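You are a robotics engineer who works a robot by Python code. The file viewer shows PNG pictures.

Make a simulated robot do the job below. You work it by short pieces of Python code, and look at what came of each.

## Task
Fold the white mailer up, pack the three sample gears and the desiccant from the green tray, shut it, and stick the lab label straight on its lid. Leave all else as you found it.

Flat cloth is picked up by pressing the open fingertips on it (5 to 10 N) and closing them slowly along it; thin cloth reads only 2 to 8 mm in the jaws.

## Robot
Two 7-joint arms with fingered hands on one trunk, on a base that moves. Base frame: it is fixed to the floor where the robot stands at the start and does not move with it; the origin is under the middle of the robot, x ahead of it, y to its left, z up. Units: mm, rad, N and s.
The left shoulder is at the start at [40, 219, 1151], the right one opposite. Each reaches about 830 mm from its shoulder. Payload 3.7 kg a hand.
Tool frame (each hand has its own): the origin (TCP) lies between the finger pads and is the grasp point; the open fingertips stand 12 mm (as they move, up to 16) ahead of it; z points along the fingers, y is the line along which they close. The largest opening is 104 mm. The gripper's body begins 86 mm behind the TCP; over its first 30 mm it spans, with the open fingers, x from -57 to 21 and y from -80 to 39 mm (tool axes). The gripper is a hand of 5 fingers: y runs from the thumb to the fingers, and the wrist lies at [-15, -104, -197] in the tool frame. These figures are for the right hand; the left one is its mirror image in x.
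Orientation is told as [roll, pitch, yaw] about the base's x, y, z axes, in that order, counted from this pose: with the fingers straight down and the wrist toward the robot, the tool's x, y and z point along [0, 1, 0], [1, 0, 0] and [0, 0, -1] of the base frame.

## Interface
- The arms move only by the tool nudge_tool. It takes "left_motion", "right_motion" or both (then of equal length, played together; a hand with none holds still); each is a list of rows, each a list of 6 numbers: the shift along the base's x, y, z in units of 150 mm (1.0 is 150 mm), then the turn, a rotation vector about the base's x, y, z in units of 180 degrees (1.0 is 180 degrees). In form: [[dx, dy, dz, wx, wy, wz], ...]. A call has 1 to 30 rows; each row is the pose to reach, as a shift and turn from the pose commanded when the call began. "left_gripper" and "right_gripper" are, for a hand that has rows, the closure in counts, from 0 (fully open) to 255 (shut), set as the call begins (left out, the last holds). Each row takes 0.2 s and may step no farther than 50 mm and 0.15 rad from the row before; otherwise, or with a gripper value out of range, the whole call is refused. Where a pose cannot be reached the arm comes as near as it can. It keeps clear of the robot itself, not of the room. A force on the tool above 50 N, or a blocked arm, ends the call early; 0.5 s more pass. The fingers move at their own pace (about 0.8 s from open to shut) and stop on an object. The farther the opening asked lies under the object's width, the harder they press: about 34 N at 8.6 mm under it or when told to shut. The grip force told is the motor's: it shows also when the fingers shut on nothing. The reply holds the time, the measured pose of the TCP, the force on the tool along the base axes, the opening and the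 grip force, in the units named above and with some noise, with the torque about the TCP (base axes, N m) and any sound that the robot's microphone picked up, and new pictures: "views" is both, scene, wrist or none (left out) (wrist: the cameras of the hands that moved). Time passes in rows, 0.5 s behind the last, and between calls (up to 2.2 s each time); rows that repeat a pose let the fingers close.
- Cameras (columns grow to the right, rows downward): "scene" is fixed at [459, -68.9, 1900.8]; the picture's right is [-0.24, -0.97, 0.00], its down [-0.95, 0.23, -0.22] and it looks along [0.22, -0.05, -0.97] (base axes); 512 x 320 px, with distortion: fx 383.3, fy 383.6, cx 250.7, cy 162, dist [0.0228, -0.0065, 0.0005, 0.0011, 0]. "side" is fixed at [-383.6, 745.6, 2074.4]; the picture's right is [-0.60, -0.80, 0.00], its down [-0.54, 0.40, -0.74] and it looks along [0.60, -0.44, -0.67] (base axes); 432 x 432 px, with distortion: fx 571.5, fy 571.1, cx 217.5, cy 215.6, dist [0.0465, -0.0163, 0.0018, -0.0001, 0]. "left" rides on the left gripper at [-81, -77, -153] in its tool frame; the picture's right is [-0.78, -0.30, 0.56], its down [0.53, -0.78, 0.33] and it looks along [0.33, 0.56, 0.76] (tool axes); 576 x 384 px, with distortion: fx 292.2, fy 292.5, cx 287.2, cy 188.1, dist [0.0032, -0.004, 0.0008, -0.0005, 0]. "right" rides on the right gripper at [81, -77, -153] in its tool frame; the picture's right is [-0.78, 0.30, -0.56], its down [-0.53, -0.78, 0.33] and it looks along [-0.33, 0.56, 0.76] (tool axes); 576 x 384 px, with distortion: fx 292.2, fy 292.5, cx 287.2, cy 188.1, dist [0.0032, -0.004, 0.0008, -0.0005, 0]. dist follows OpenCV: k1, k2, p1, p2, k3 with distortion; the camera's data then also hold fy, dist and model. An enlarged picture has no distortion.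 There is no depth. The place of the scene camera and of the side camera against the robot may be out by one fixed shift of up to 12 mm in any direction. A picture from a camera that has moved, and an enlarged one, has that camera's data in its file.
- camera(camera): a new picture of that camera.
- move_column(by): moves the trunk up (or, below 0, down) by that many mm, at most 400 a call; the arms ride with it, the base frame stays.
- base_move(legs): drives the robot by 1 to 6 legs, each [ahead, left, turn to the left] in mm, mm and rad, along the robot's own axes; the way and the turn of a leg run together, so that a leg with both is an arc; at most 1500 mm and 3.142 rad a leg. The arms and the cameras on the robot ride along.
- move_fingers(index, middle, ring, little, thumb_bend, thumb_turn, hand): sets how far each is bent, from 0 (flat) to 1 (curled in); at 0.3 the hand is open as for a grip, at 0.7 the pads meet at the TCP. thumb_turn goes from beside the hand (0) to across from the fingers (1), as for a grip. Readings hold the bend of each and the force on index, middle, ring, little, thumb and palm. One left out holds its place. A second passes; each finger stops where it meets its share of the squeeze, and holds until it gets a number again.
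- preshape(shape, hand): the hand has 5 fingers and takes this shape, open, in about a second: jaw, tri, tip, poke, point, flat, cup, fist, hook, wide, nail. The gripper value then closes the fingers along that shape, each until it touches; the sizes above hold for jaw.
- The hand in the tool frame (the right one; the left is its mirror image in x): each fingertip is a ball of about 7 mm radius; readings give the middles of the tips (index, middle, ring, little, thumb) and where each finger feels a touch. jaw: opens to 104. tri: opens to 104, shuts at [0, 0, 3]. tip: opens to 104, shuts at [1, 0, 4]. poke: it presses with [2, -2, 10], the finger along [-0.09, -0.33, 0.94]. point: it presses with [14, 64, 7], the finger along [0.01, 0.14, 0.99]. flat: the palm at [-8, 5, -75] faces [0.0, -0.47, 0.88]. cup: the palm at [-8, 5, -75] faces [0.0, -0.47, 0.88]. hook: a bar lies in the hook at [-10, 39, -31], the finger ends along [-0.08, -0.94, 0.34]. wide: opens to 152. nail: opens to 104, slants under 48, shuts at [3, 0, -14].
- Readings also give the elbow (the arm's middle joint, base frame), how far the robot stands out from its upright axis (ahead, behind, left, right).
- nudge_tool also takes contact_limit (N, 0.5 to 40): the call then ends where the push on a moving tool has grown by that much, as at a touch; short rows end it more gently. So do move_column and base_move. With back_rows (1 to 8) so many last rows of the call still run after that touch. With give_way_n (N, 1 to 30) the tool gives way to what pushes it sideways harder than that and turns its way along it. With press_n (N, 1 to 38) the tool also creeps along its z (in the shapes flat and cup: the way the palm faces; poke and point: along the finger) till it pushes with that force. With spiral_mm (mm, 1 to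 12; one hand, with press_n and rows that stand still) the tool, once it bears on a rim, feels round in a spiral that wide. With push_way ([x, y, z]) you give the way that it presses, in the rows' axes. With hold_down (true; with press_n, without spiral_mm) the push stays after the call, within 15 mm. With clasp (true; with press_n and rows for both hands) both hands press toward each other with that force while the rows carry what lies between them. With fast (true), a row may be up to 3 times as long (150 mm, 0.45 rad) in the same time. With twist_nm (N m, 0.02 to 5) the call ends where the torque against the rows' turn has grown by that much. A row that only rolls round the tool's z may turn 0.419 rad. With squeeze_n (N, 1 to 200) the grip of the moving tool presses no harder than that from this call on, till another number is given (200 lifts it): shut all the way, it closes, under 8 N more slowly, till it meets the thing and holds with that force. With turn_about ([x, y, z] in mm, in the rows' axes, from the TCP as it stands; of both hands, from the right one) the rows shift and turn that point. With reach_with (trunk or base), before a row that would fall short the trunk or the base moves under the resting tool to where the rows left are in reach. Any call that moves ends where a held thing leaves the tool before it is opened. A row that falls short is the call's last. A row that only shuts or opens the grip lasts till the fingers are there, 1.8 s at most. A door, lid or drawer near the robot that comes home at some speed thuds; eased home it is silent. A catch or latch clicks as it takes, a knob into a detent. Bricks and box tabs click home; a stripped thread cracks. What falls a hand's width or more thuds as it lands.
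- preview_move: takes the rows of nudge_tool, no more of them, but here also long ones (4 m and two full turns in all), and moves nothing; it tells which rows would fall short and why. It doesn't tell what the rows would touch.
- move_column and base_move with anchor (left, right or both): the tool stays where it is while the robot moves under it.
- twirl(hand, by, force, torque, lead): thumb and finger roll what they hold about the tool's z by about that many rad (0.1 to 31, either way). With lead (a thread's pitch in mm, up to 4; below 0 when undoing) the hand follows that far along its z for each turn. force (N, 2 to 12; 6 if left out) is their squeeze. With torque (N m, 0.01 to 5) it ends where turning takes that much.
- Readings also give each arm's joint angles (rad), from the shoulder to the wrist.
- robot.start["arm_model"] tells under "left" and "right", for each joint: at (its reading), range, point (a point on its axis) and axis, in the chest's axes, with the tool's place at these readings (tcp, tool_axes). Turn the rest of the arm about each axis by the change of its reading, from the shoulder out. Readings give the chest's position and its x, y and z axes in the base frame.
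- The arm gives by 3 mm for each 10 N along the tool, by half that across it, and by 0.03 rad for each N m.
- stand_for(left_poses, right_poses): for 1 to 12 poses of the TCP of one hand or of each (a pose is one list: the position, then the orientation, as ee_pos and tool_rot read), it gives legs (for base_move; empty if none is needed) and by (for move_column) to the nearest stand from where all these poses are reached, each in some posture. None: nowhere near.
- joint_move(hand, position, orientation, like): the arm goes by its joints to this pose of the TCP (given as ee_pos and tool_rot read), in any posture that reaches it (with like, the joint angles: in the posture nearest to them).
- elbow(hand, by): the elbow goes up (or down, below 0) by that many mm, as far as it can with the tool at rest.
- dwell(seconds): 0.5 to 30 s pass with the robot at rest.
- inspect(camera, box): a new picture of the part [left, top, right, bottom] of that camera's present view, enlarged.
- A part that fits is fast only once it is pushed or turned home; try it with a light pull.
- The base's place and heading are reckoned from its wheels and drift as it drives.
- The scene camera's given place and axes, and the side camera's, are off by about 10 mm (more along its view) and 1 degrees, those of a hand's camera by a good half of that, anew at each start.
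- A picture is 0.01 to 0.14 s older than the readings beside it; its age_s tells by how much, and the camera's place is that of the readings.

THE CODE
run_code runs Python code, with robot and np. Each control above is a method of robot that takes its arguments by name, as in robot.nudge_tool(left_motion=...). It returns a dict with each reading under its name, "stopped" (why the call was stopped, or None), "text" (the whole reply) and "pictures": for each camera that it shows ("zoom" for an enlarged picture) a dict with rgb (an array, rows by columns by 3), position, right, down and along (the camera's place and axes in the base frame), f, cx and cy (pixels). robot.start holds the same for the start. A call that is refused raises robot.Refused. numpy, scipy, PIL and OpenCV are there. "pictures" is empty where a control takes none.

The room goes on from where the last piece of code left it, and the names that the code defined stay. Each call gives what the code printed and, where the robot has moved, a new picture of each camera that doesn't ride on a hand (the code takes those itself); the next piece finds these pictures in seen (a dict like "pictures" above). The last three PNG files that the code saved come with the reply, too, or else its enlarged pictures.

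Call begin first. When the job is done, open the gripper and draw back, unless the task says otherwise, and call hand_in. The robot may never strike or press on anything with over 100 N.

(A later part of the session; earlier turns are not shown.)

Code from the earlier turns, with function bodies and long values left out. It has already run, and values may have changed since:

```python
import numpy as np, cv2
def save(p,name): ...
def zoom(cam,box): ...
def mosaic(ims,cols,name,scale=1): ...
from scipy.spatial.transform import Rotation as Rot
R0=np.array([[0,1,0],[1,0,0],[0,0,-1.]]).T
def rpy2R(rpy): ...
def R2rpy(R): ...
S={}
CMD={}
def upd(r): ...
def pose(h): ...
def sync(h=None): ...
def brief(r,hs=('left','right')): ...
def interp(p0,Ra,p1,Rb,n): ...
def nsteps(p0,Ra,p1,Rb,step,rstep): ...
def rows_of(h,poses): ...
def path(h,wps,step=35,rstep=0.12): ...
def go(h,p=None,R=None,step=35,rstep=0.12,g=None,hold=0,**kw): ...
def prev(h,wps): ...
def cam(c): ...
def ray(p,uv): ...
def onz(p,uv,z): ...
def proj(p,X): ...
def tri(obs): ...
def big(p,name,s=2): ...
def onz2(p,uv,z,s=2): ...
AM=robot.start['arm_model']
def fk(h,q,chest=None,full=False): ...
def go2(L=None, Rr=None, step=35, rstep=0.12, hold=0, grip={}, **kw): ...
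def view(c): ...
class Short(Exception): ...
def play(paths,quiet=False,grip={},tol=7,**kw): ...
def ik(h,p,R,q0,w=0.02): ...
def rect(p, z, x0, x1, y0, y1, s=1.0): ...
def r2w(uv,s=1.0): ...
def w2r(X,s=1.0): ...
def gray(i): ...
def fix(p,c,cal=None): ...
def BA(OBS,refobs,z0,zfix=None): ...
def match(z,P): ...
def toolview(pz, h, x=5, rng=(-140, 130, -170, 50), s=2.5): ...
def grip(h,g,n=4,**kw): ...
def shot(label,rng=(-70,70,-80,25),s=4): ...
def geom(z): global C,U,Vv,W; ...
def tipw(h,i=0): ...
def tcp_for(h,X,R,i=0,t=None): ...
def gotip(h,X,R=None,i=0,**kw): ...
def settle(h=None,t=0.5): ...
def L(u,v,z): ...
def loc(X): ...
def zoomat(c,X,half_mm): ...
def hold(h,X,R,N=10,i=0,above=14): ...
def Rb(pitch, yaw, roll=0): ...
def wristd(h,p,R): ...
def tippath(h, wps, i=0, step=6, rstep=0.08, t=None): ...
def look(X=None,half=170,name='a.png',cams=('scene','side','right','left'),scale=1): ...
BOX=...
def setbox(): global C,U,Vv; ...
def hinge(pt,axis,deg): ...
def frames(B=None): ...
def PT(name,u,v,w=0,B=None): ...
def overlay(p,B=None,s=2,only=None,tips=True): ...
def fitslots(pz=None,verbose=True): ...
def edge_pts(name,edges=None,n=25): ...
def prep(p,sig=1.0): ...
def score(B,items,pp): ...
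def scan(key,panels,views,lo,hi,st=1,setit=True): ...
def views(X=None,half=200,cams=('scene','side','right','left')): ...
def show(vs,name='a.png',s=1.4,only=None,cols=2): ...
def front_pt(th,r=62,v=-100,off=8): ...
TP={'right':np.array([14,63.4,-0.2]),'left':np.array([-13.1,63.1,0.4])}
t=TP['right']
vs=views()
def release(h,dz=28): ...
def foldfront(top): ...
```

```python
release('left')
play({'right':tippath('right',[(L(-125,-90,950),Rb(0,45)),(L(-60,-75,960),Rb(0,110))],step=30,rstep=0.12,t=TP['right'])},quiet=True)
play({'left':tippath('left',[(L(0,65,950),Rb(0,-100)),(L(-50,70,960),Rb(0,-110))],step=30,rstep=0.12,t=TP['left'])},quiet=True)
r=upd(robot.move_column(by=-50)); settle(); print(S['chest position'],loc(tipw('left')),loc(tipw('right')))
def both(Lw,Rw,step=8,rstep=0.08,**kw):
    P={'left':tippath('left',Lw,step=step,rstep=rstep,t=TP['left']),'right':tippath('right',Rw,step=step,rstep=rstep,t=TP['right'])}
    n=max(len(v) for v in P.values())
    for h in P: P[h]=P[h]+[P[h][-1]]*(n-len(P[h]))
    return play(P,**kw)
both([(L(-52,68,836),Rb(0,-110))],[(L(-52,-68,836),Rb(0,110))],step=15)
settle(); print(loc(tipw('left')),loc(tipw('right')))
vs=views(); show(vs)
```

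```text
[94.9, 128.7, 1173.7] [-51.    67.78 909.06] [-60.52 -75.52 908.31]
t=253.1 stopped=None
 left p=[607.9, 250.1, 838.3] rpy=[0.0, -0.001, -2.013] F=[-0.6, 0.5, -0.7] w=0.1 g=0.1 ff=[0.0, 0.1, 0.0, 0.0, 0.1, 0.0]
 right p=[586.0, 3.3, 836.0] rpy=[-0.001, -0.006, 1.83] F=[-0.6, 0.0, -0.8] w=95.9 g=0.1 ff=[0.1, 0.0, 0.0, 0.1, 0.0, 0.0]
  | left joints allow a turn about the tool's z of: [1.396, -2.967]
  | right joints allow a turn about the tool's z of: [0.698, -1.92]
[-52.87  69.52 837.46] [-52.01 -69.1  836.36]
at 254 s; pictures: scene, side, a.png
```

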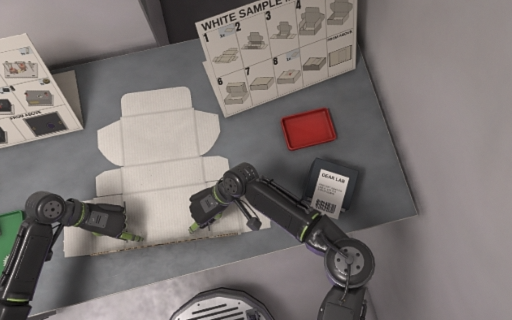

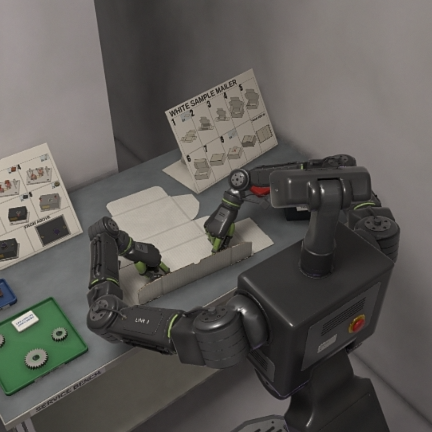

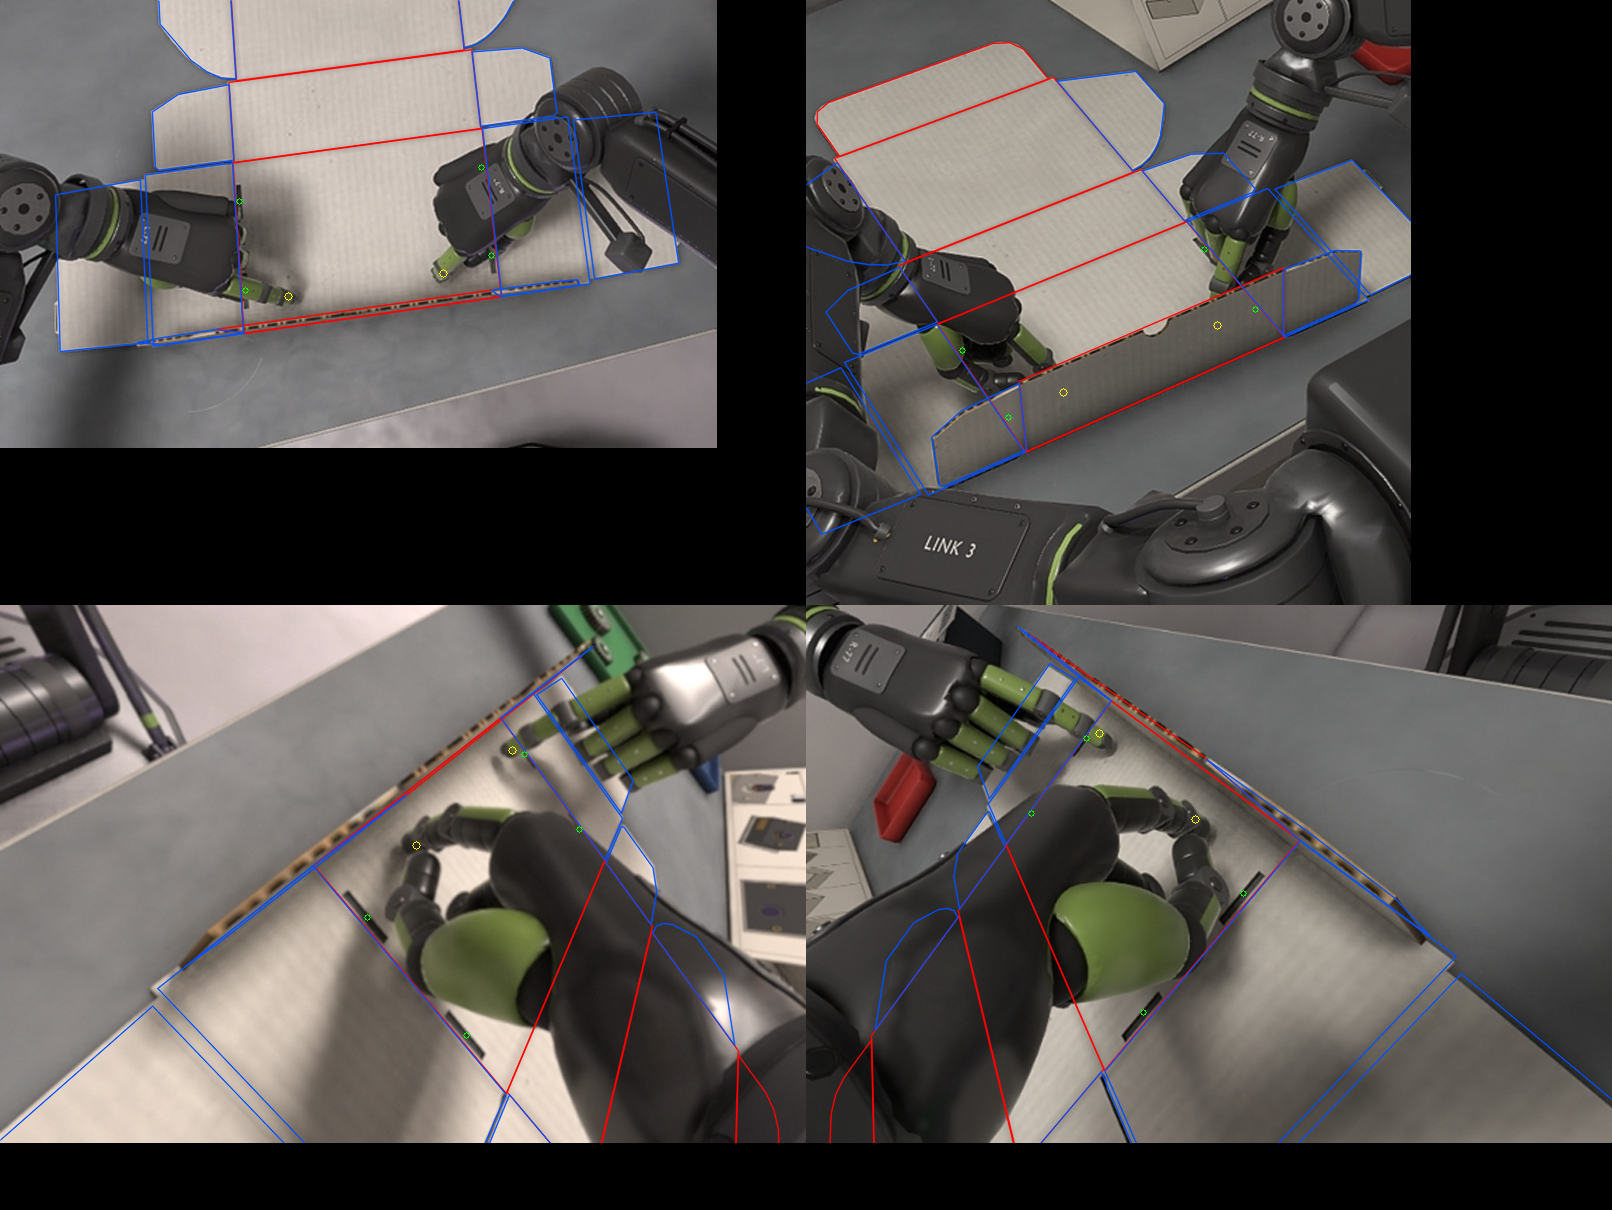

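```python
def Rw(pitch,yaw,roll=0):
    return Rot.from_euler('xyz',[roll,pitch,yaw],degrees=True).as_matrix()@R0
both([(L(-69,69,836),None),([476,194,836],Rw(0,-110))],[(L(-69,-69,836),None),([476,54,836],Rw(0,110))],step=5)
both([([495,194,838],None)],[([495,54,838],None)],quiet=True)
BOX.update(x=546,y=124,yaw=0); setbox(); fitslots()
vs=views(); show(vs)
```

```text
t=258.0 stopped=None
 left p=[508.7, 249.2, 837.0] rpy=[0.0, 0.005, -1.917] F=[0.9, 0.5, 0.3] w=96.1 g=0.0 ff=[0.6, 0.0, 0.0, 0.1, 0.0, 0.1]
 right p=[510.0, -1.3, 835.4] rpy=[-0.003, 0.002, 1.922] F=[0.6, -0.7, -0.2] w=0.0 g=0.1 ff=[0.1, 0.1, 0.0, 0.1, 0.0, 0.0]
  | left_touch: [[-19.8, 64.5, 1.0], -, -, -, -]
  | left joints allow a turn about the tool's z of: [2.269, -2.443]
  | right joints allow a turn about the tool's z of: [0.698, -2.269]
slots found 0
at 259 s; pictures: scene, side, a.png
```

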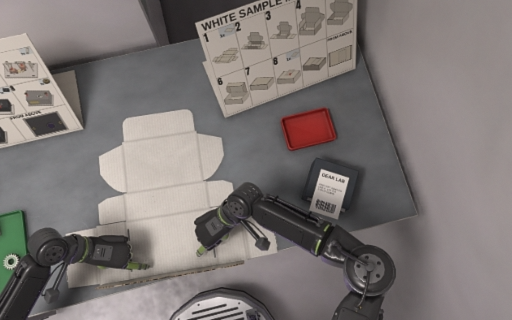

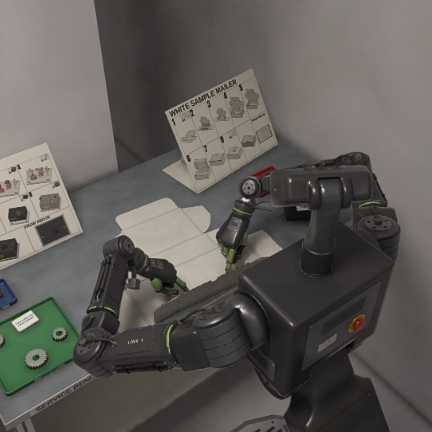

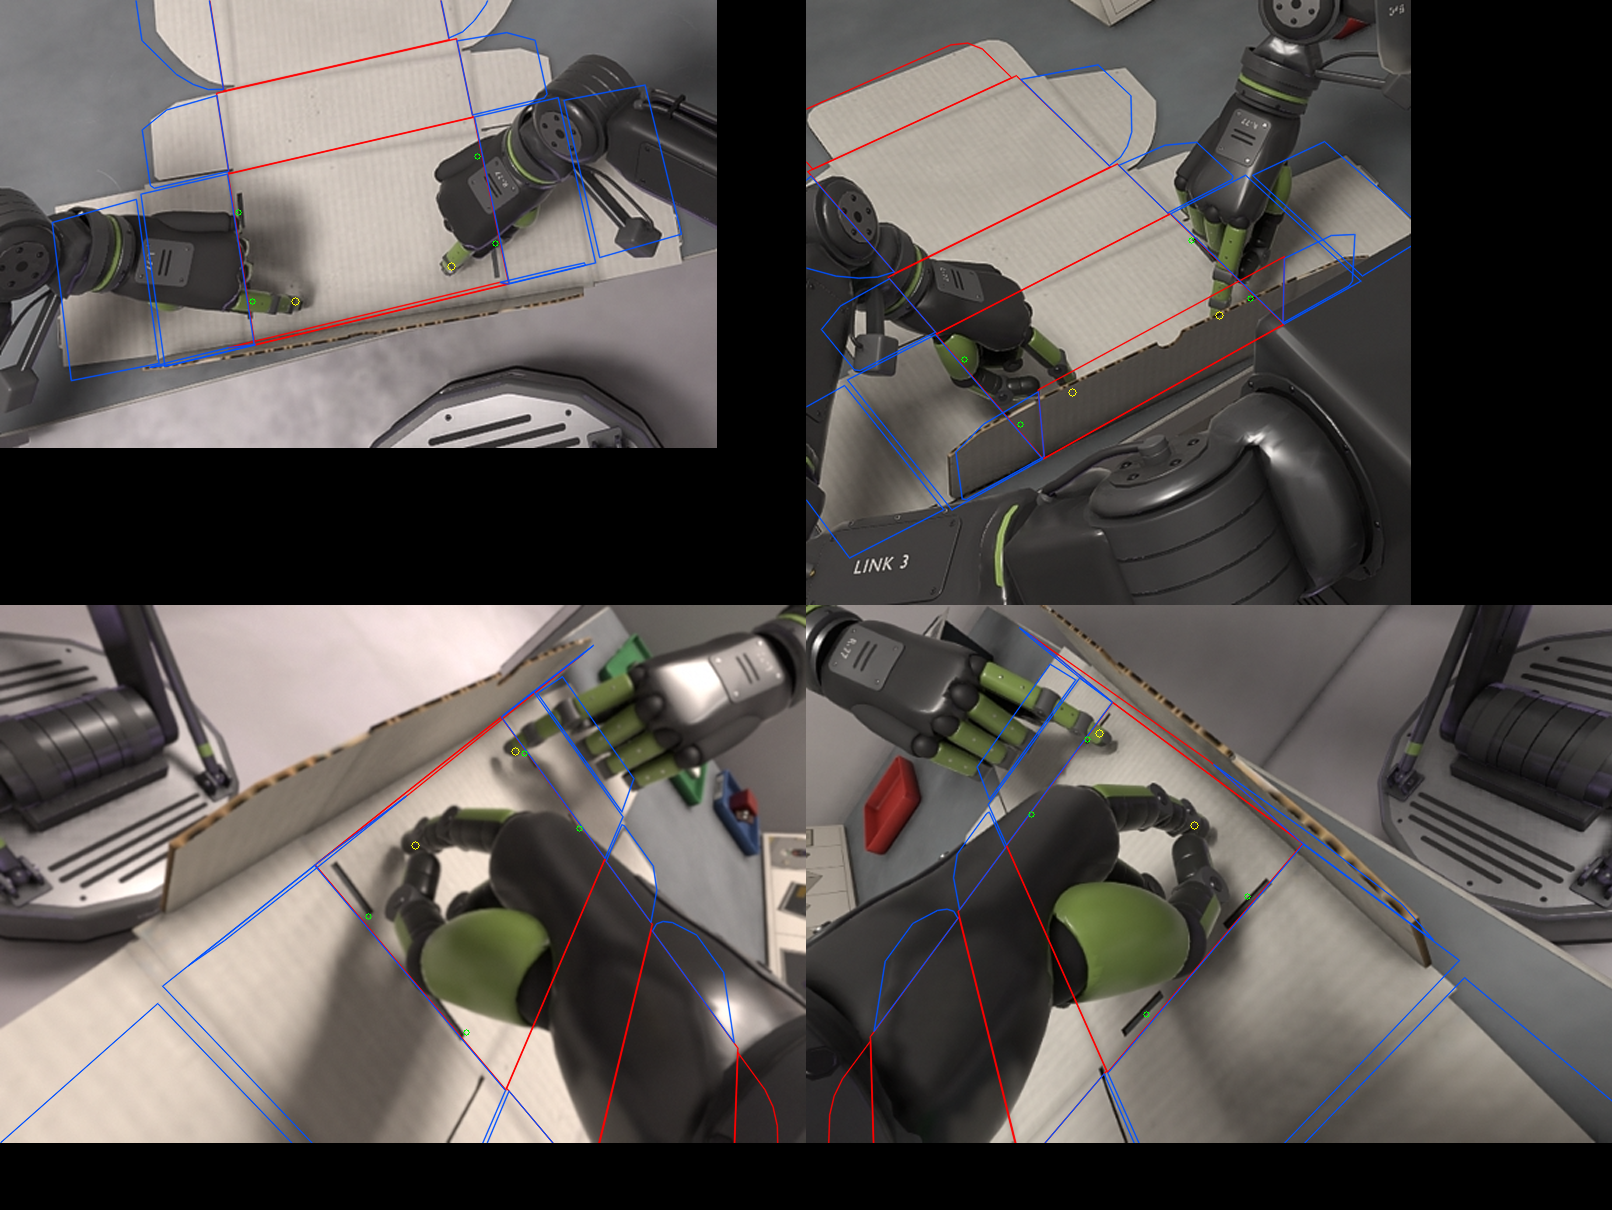

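```python
both([([510,210,960],None)],[([510,40,960],None)],step=25,quiet=True)
both([([540,380,980],Rw(0,-70))],[([540,-100,980],Rw(0,70))],step=30,rstep=0.12,quiet=True); settle()
BOX.update(x=539,y=121,yaw=-5); setbox(); fitslots(); fitslots()
vs=views(L(80,0,830),260); scan('front',['front','eFL','eFR'],vs,80,100); show(vs)
```

```text
slots 4 [539.61 124.54] -3.9788546735908534 res 0.23351892818507736
slots 4 [539.65 124.55] -3.982904386139578 res 0.2501615712043588
front = 87.0 score 1135 median 738
at 263 s; pictures: scene, side, a.png
```

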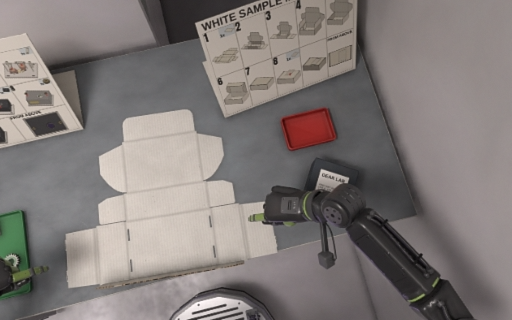

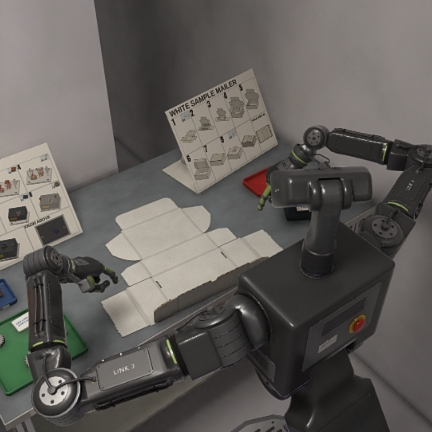

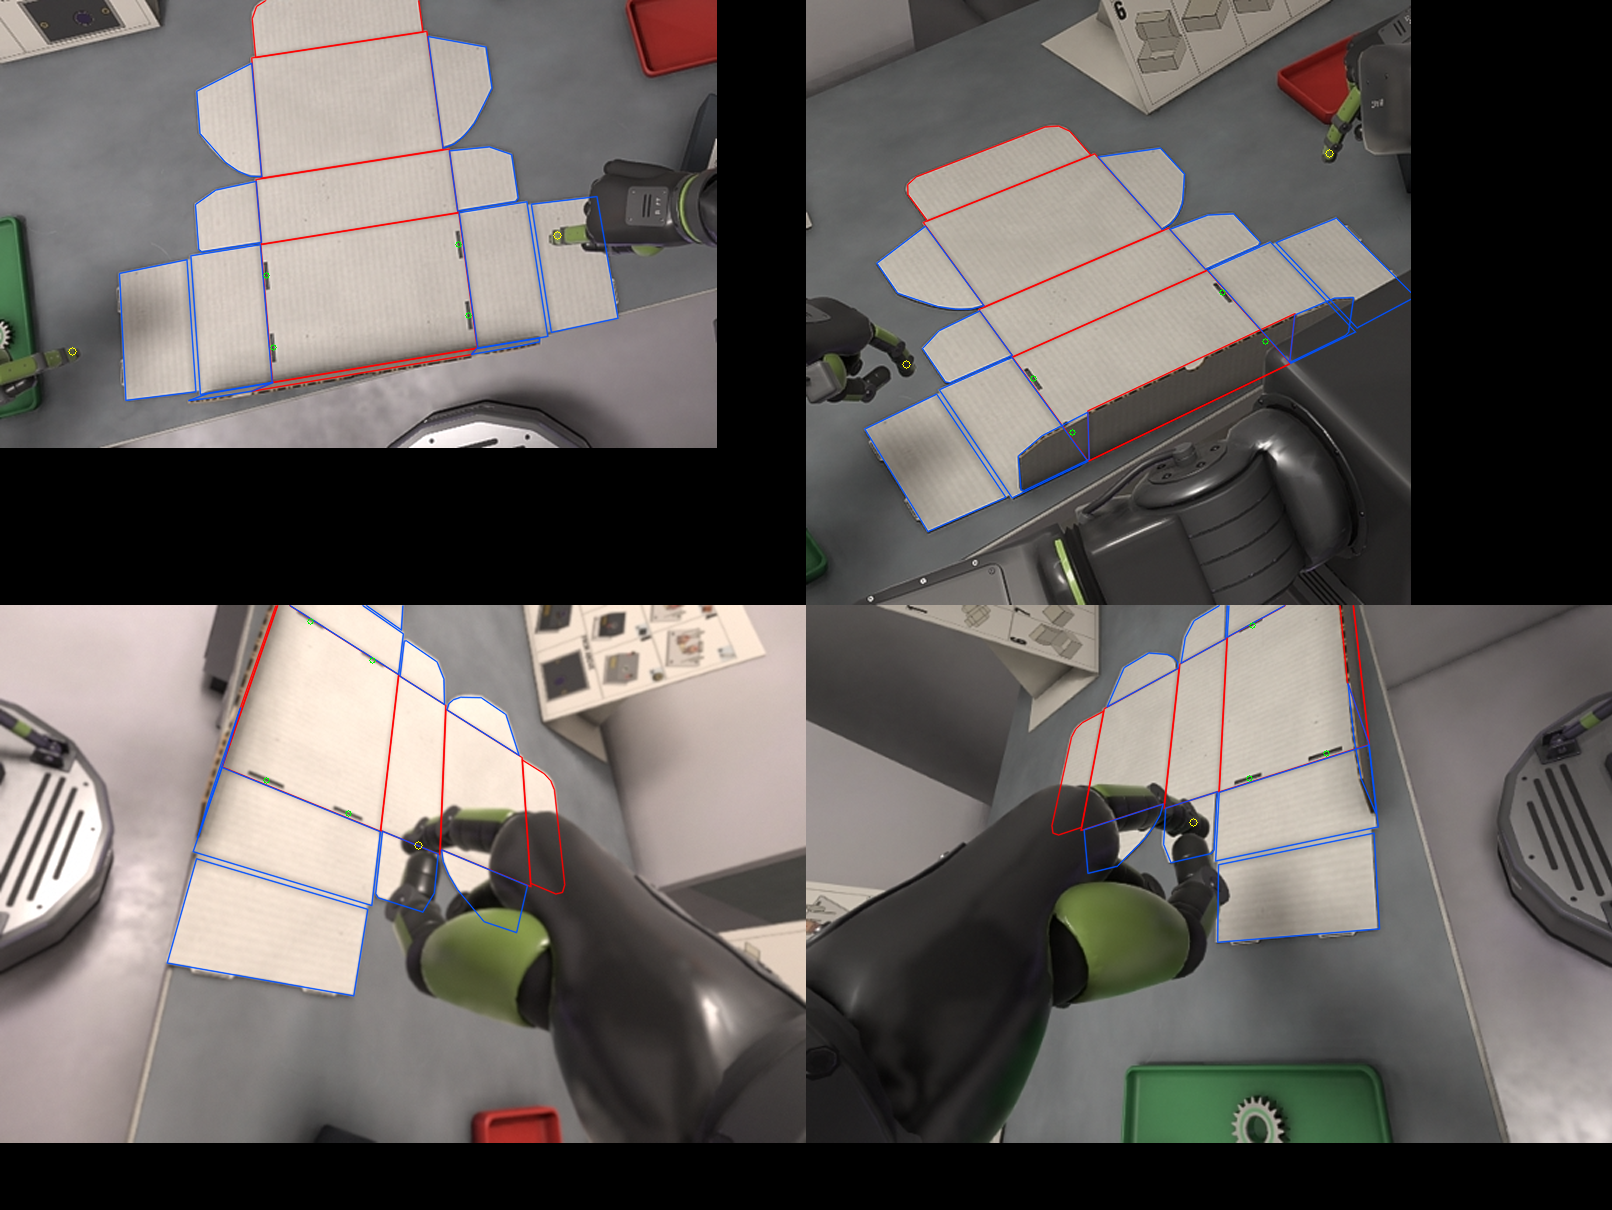

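```python
def Rscoop(head,beta,roll=0):
    # head: heading of the finger in degrees from box u; palm up, tool z beta degrees below level
    a=np.radians(head+BOX['yaw']); d=np.array([np.cos(a),np.sin(a),0]); ez=np.array([0,0,1.]); b=np.radians(beta)
    z=d*np.cos(b)-ez*np.sin(b); y=-d*np.sin(b)-ez*np.cos(b); R=np.array([np.cross(y,z),y,z]).T
    return R@Rot.from_euler('z',roll,degrees=True).as_matrix()
Rs=Rscoop(-55,3); X=L(186,172,831)
p,R=tcp_for('left',X,Rs); print(wristd('left',p,R),R2rpy(Rs))
q0=np.array(S['left_joint angles']); print(q0)
rng=np.random.default_rng(0); sols=[]
lo,hi=np.array(AM['left']['range']).T
for k in range(14):
    q,e,er=ik('left',p,R,q0 if k==0 else rng.uniform(lo,hi),w=0.005)
    if e<1 and er<0.01: print(q,fk('left',q,full=True)[2][3])
```

```text
519.8131044256821 [0.   1.52 2.11]
[ 0.9   1.21 -0.69  1.74  1.84 -1.38 -0.8 ]
[ 1.65  0.62 -2.35  1.24  0.07  0.43 -1.64] [ 396.98  522.57 1180.24]
[ 1.69  0.59 -2.42  1.24  0.22  0.44 -1.74] [ 400.9   515.74 1188.51]
[ 0.78 -0.22  0.66  1.24 -2.86  1.7  -1.4 ] [361.19 293.31 962.15]
[ 0.68  0.39 -0.32  1.24 -1.96  1.25 -0.9 ] [330.11 464.94 953.81]
[ 0.65  0.28 -0.15  1.24 -2.1   1.35 -0.96] [330.69 436.37 941.59]
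[ 0.91  0.67 -0.96  1.24 -1.49  0.88 -0.84] [ 342.04  533.79 1022.82]
[ 1.16  0.74 -1.42  1.24 -1.14  0.67 -0.92] [ 357.35  550.59 1076.42]
[ 0.69  0.43 -0.38  1.24 -1.91  1.21 -0.89] [330.43 475.11 959.74]
at 263 s; pictures: none, as the robot has not moved
```

```python
def jpath(h,p1,R1,qguess=None,step=30,rstep=0.12,verbose=True):
    q0=np.array(S[h+'_joint angles']); q1,e,er=ik(h,p1,R1,q0 if qguess is None else np.array(qguess,float),w=0.01)
    assert e<3 and er<0.03,(q1,e,er)
    pa,Ra=fk(h,q0); pb,Rb_=fk(h,q1); p0_,R0_=CMD[h]
    da=p0_-pa; db=p1-pb; ra=Rot.from_matrix(R0_@Ra.T).as_rotvec(); rb=Rot.from_matrix(R1@Rb_.T).as_rotvec()
    dense=[]
    for s in np.linspace(0,1,200)[1:]:
        p,R=fk(h,q0+(q1-q0)*s); dense.append((p+da*(1-s)+db*s,Rot.from_rotvec(ra*(1-s)+rb*s).as_matrix()@R))
    out=[]; last=(p0_,R0_)
    for k,(p,R) in enumerate(dense):
        if k==len(dense)-1 or np.linalg.norm(dense[k+1][0]-last[0])>step or Rot.from_matrix(dense[k+1][1]@last[1].T).magnitude()>rstep: out.append((p,R)); last=(p,R)
    if verbose:
        T=np.array([[p+R@np.array(t_) for t_ in S[h+'_fingertips']+[[-81 if h=='left' else 81,-77,-153]]] for p,R in out]).reshape(-1,3)
        print('q1',q1,'rows',len(out),'tips min',T.min(0),'max',T.max(0))
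    return out
p,R=tcp_for('left',L(150,220,960),Rs)
ps=jpath('left',p,R,[0.91,0.67,-0.96,1.4,1.65,-0.88,2.3])
print(robot.preview_move(left_motion=rows_of('left',ps[:30]))['text'])
```

```text
q1 [ 1.05  0.9  -0.88  1.5   1.72 -1.07  2.49] rows 29 tips min [434.42 333.59 960.  ] max [ 704.56  493.82 1185.1 ]
left hand would fall short: row 28, 29 (row 28: joint 7 at its end (1 is at the shoulder); short by 1.0 mm and 0.646 rad; another posture of the arm reaches the last pose; with reach_with the robot looks for a place from which the rows are in reach)
left fingertips at the last pose, as now bent (base frame): [[704.0, 334.0, 958.0], [657.0, 369.0, 1031.0], [642.0, 365.0, 1034.0], [629.0, 363.0, 1035.0], [695.0, 359.0, 993.0]]
at 263 s; pictures: scene, side
```

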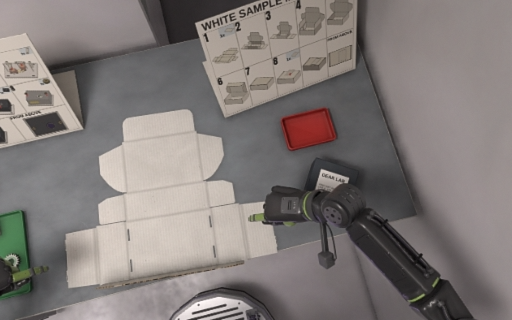

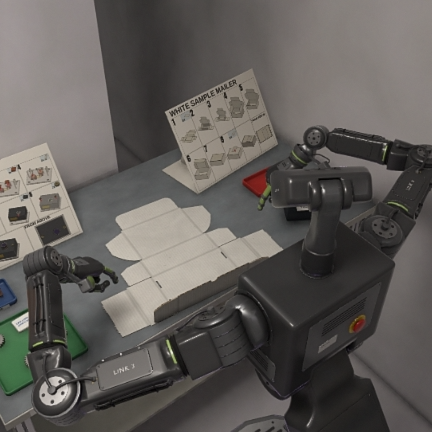

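```python
def jmove(h,p,R,like):
    q,e,er=ik(h,p,R,np.array(like,float),w=0.01); print('ik',q,e,er)
    r=upd(robot.joint_move(hand=h,position=[float(x) for x in p],orientation=[float(x) for x in R2rpy(R)],like=[float(x) for x in q])); settle(h); brief(r,[h]); print(S[h+'_joint angles'],S[h+'_elbow'])
gotip('left',[560,400,1070],quiet=True)
p,R=tcp_for('left',L(110,240,1030),Rs)
jmove('left',p,R,[1.0,0.8,-0.96,1.5,-1.49,1.0,-0.84])
prev('left',[tcp_for('left',L(186,172,850),Rs),tcp_for('left',L(200,152,829),Rs)])
```

```text
ik [ 1.13  1.04 -0.84  1.65 -1.33  1.16 -0.55] 0.0018821769165193816 1.1430591376998306e-05
t=270.7 stopped=None
 left p=[657.7, 347.7, 1093.9] rpy=[-0.005, 1.52, 2.11] F=[-0.3, 1.0, -0.6] w=96.1 g=0.1 ff=[0.0, 0.0, 0.0, 0.1, 0.0, 0.0]
[1.134, 1.052, -0.85, 1.655, -1.321, 1.155, -0.557] [287.8, 615.6, 1116.0]
every row is in reach
left fingertips at the last pose, as now bent (base frame): [[749.0, 262.0, 828.0], [702.0, 296.0, 901.0], [687.0, 293.0, 904.0], [674.0, 291.0, 904.0], [740.0, 287.0, 862.0]]
at 271 s; pictures: scene, side
```

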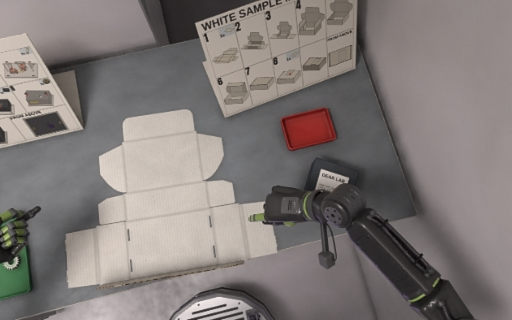

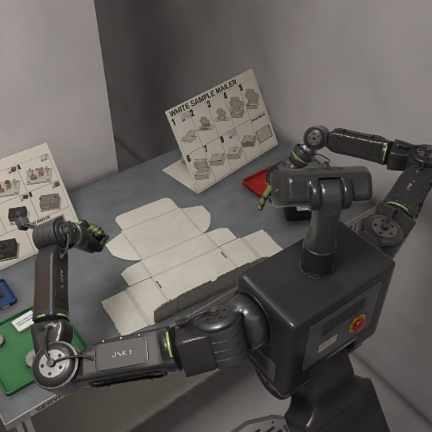

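```python
play({'right':tippath('right',[(L(5,-10,950),Rb(0,90))],step=30,rstep=0.12,t=TP['right'])},quiet=True)
hold('right',L(5,-10,0),Rb(0,90),N=18)
gotip('left',L(185,179,900),Rs,quiet=True); gotip('left',L(185,179,842),Rs,quiet=True); settle('left')
r=gotip('left',L(185,179,820),step=1.5,contact_limit=2); upd(robot.dwell(seconds=0.5)); print(loc(tipw('left')),S['left_fingertips'][0],S['left_ft_force'],S['left_finger forces'])
X=tipw('left'); vs=[zoomat('scene',X,70),zoomat('side',X,70),zoomat('left',X,40),fix(cam('right'),'right')]; show(vs)
```

```text
t=279.4 stopped=None
 right p=[553.3, 49.2, 824.9] rpy=[0.006, -0.041, 1.499] F=[-3.1, -6.4, 16.8] w=0.0 g=0.1 ff=[16.7, 0.0, 0.0, 0.1, 0.1, 0.0]
  | left_mean force: [0.02, -0.11, 0.04]
  | right_mean force: [-1.0, -4.59, 13.06]
  | right_still pressing with: 18
  | right_touch: [[16.0, 66.6, 4.6], -, -, -, -]
  | right joints allow a turn about the tool's z of: [0.175, -2.443]
 hold at [  4.6  -11.27 828.37]
t=286.3 stopped=stopped in row 13 (left hand): the force on the tool changed by as much as was asked; the commanded pose now lies on the row's line, as far along as the tool got
 left p=[728.5, 282.6, 887.8] rpy=[-0.019, 1.518, 2.094] F=[0.0, 0.0, 0.5] w=96.1 g=0.0 ff=[1.4, 0.0, 0.0, 0.0, 0.1, 0.0]
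  | left_touch: [[-11.0, 69.0, -3.4], -, -, -, -]
  | right_still pressing with: 18
  | right_touch: [[16.0, 65.8, 4.3], -, -, -, -]
  | left joints allow a turn about the tool's z of: [2.618, -0.873]
  | stopped in row 13 (left hand): the force on the tool changed by as much as was asked; the commanded pose now lies on the row's line, as far along as the tool got
[187.78 181.41 826.09] [-14.3, 62.1, 0.3] [-0.3, -0.3, 2.0] [1.9, 0.0, 0.0, 0.0, 0.0, 0.0]
at 287 s; pictures: scene, side, a.png
```

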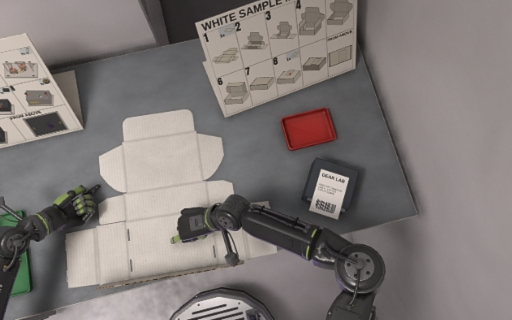

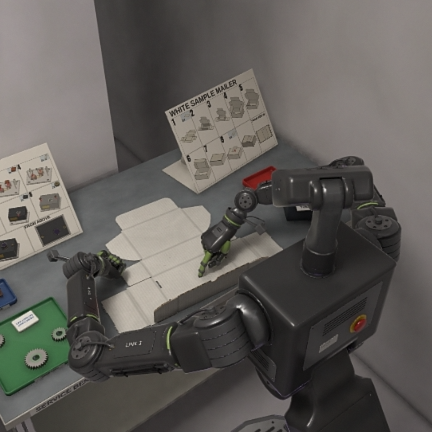

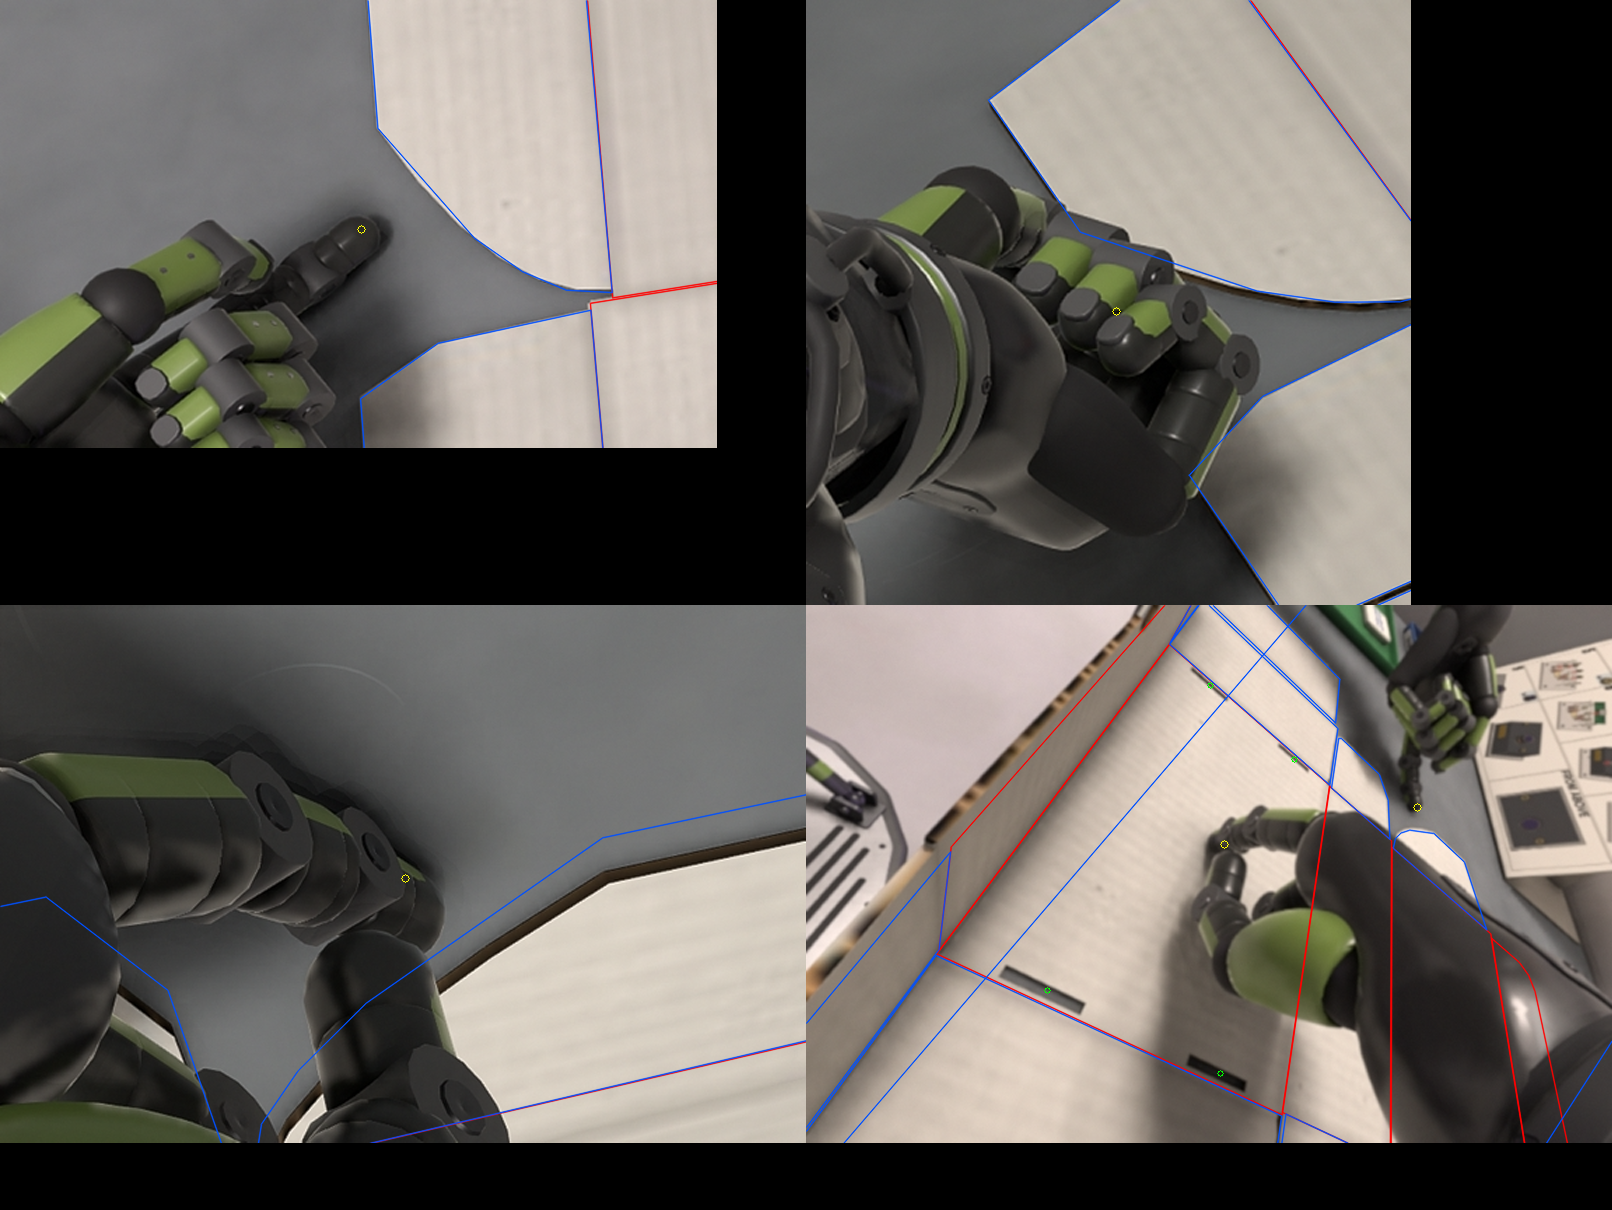

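```python
Rs=Rscoop(-55,11)
gotip('left',L(187,178,835),Rs,quiet=True); settle('left')
r=gotip('left',L(187,178,820),step=1.5,contact_limit=2); upd(robot.dwell(seconds=0.5)); print(loc(tipw('left')),S['left_fingertips'][0],S['left_ft_force'],S['left_finger forces'])
d=Rs[:,2].copy(); d[2]=0; d/=np.linalg.norm(d)
for k in range(6):
    p,R=CMD['left']; r=play({'left':interp(p,R,p+d*4,R,2)},quiet=True)
    print(loc(tipw('left')),S['left_fingertips'][0],S['left_ft_force'],S['left_finger forces'][0],r.get('left_touch'))
    if -np.array(S['left_ft_force'])@d>3.5: break
X=tipw('left'); vs=[zoomat('scene',X,70),zoomat('right',X,40),zoomat('left',X,40),zoomat('side',X,70)]; show(vs,only=['base'])
```

```text
t=290.6 stopped=stopped in row 10 (left hand): the force on the tool changed by as much as was asked; the commanded pose now lies on the row's line, as far along as the tool got
 left p=[731.1, 271.1, 887.6] rpy=[0.006, 1.377, 2.116] F=[0.8, 0.2, 2.1] w=96.0 g=0.0 ff=[1.5, 0.0, 0.0, 0.0, 0.1, 0.1]
  | left_touch: [[-9.9, 67.6, 5.0], -, -, -, -]
  | right_still pressing with: 18
  | right_touch: [[15.9, 67.1, 5.1], -, -, -, -]
  | left joints allow a turn about the tool's z of: [2.967, -0.873]
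  | stopped in row 10 (left hand): the force on the tool changed by as much as was asked; the commanded pose now lies on the row's line, as far along as the tool got
[185.77 176.89 825.75] [-14.1, 63.0, 0.5] [0.1, -0.4, 1.2] [1.4, 0.1, 0.0, 0.1, 0.0, 0.1]
[188.43 175.81 827.87] [-12.4, 61.7, -0.2] [-1.2, 0.3, 3.6] 3.8 [[-9.9, 67.6, 6.8], None, None, None, None]
[190.45 173.33 828.11] [-14.0, 62.6, -0.2] [-1.7, 1.2, 4.2] 4.2 [[-10.3, 69.9, 5.2], None, None, None, None]
[192.72 171.19 826.42] [-14.0, 62.6, -0.2] [-1.4, 1.1, 3.6] 4.1 [[-11.0, 69.1, 5.3], None, None, None, None]
[196.51 166.07 826.53] [-14.1, 61.9, 1.9] [-0.7, 1.2, 3.4] 4.2 [[-10.5, 67.3, 6.7], None, None, None, None]
[197.93 164.02 827.2 ] [-13.9, 62.6, 0.2] [-2.1, 1.5, 5.5] 5.5 [[-11.5, 68.6, 5.0], None, None, None, None]
[197.5  163.77 829.19] [-13.9, 62.6, 0.2] [-4.4, 4.9, 7.1] 9.4 [[-12.1, 68.1, 5.4], None, None, None, None]
at 296 s; pictures: scene, side, a.png
```

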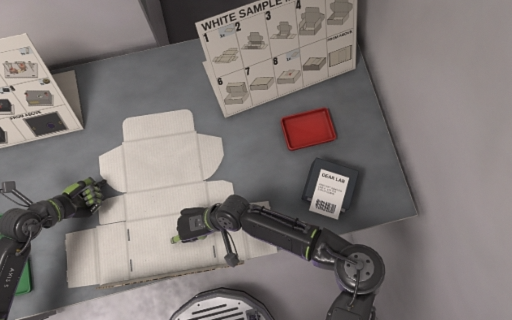

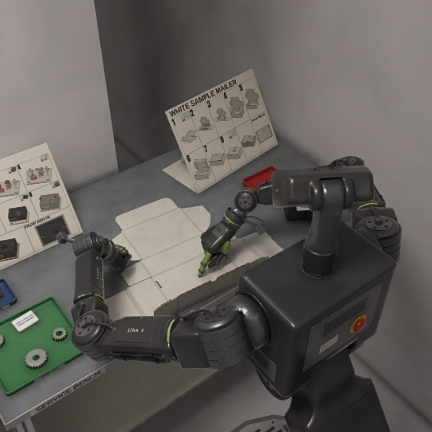

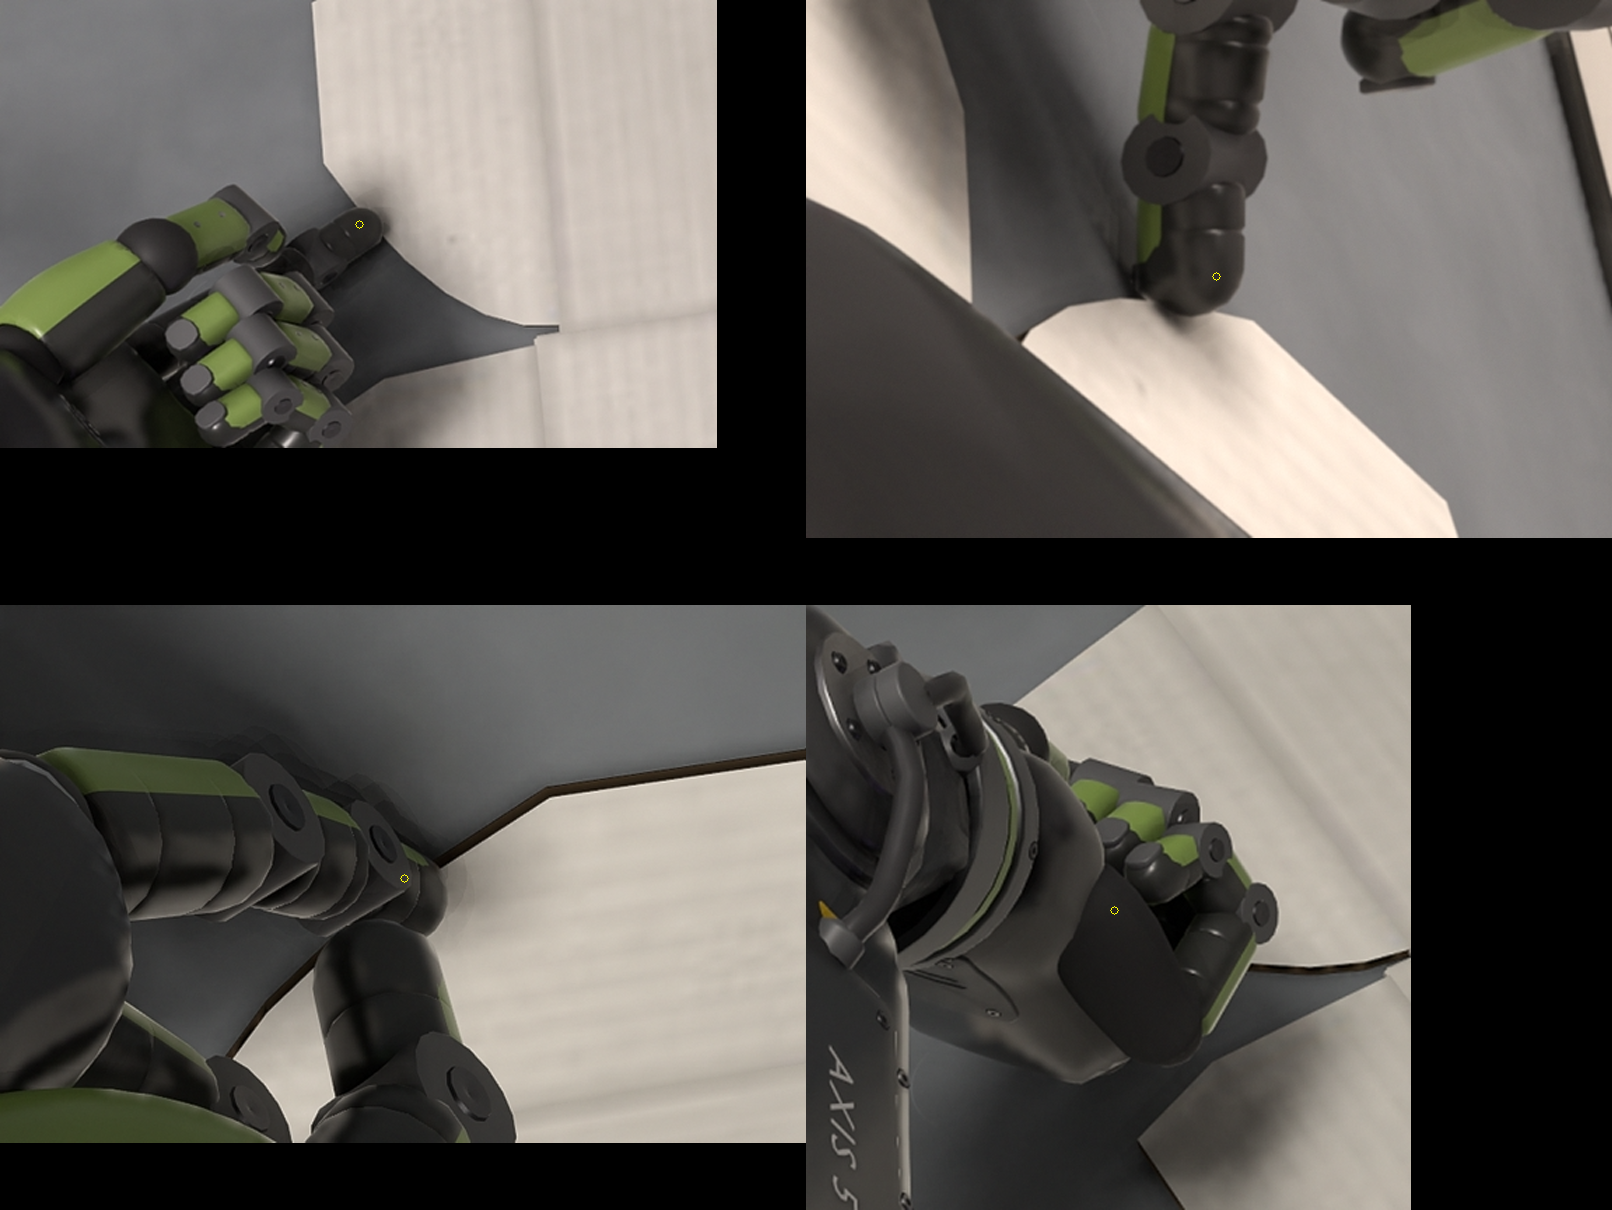

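```python
for k in range(6):
    p,R=CMD['left']; r=play({'left':interp(p,R,p+[0,0,3],R,2)},quiet=True,tol=12)
    F=np.array(S['left_ft_force']); print(loc(tipw('left')),S['left_fingertips'][0],F,'push %.1f'%(-F@d),S['left_finger forces'][0],r.get('left_touch'))
X=tipw('left'); vs=[zoomat('scene',X,170),zoomat('right',X,60),zoomat('left',X,40),zoomat('side',X,170)]; show(vs)
```

```text
[200.13 163.28 828.5 ] [-14.6, 64.7, -0.3] [-3.4  4.3  4.5] push 5.4 6.5 [[-13.1, 69.1, 4.0], None, None, None, None]
[197.23 162.88 827.8 ] [-14.4, 65.0, -1.0] [-2.2  1.7  1.1] push 2.6 3.5 [[-15.3, 70.4, 3.5], None, None, None, None]
[198.22 164.14 828.72] [-14.2, 64.0, -1.2] [-2.4  2.9 -0.1] push 3.7 3.7 [[-16.4, 69.2, 4.1], None, None, None, None]
[197.45 162.77 835.43] [-14.4, 62.7, -0.1] [-3.3  3.3 -1.3] push 4.5 4.1 [[-13.3, 67.9, 5.3], None, None, None, None]
[198.27 160.66 837.69] [-14.2, 62.6, 0.8] [-1.8  2.8 -0.3] push 3.3 2.8 [[-13.4, 68.8, 5.1], None, None, None, None]
[199.64 158.69 845.38] [-13.7, 62.3, -0.8] [-0.4  0.7 -0.5] push 0.8 0.1 None
at 302 s; pictures: scene, side, a.png
```

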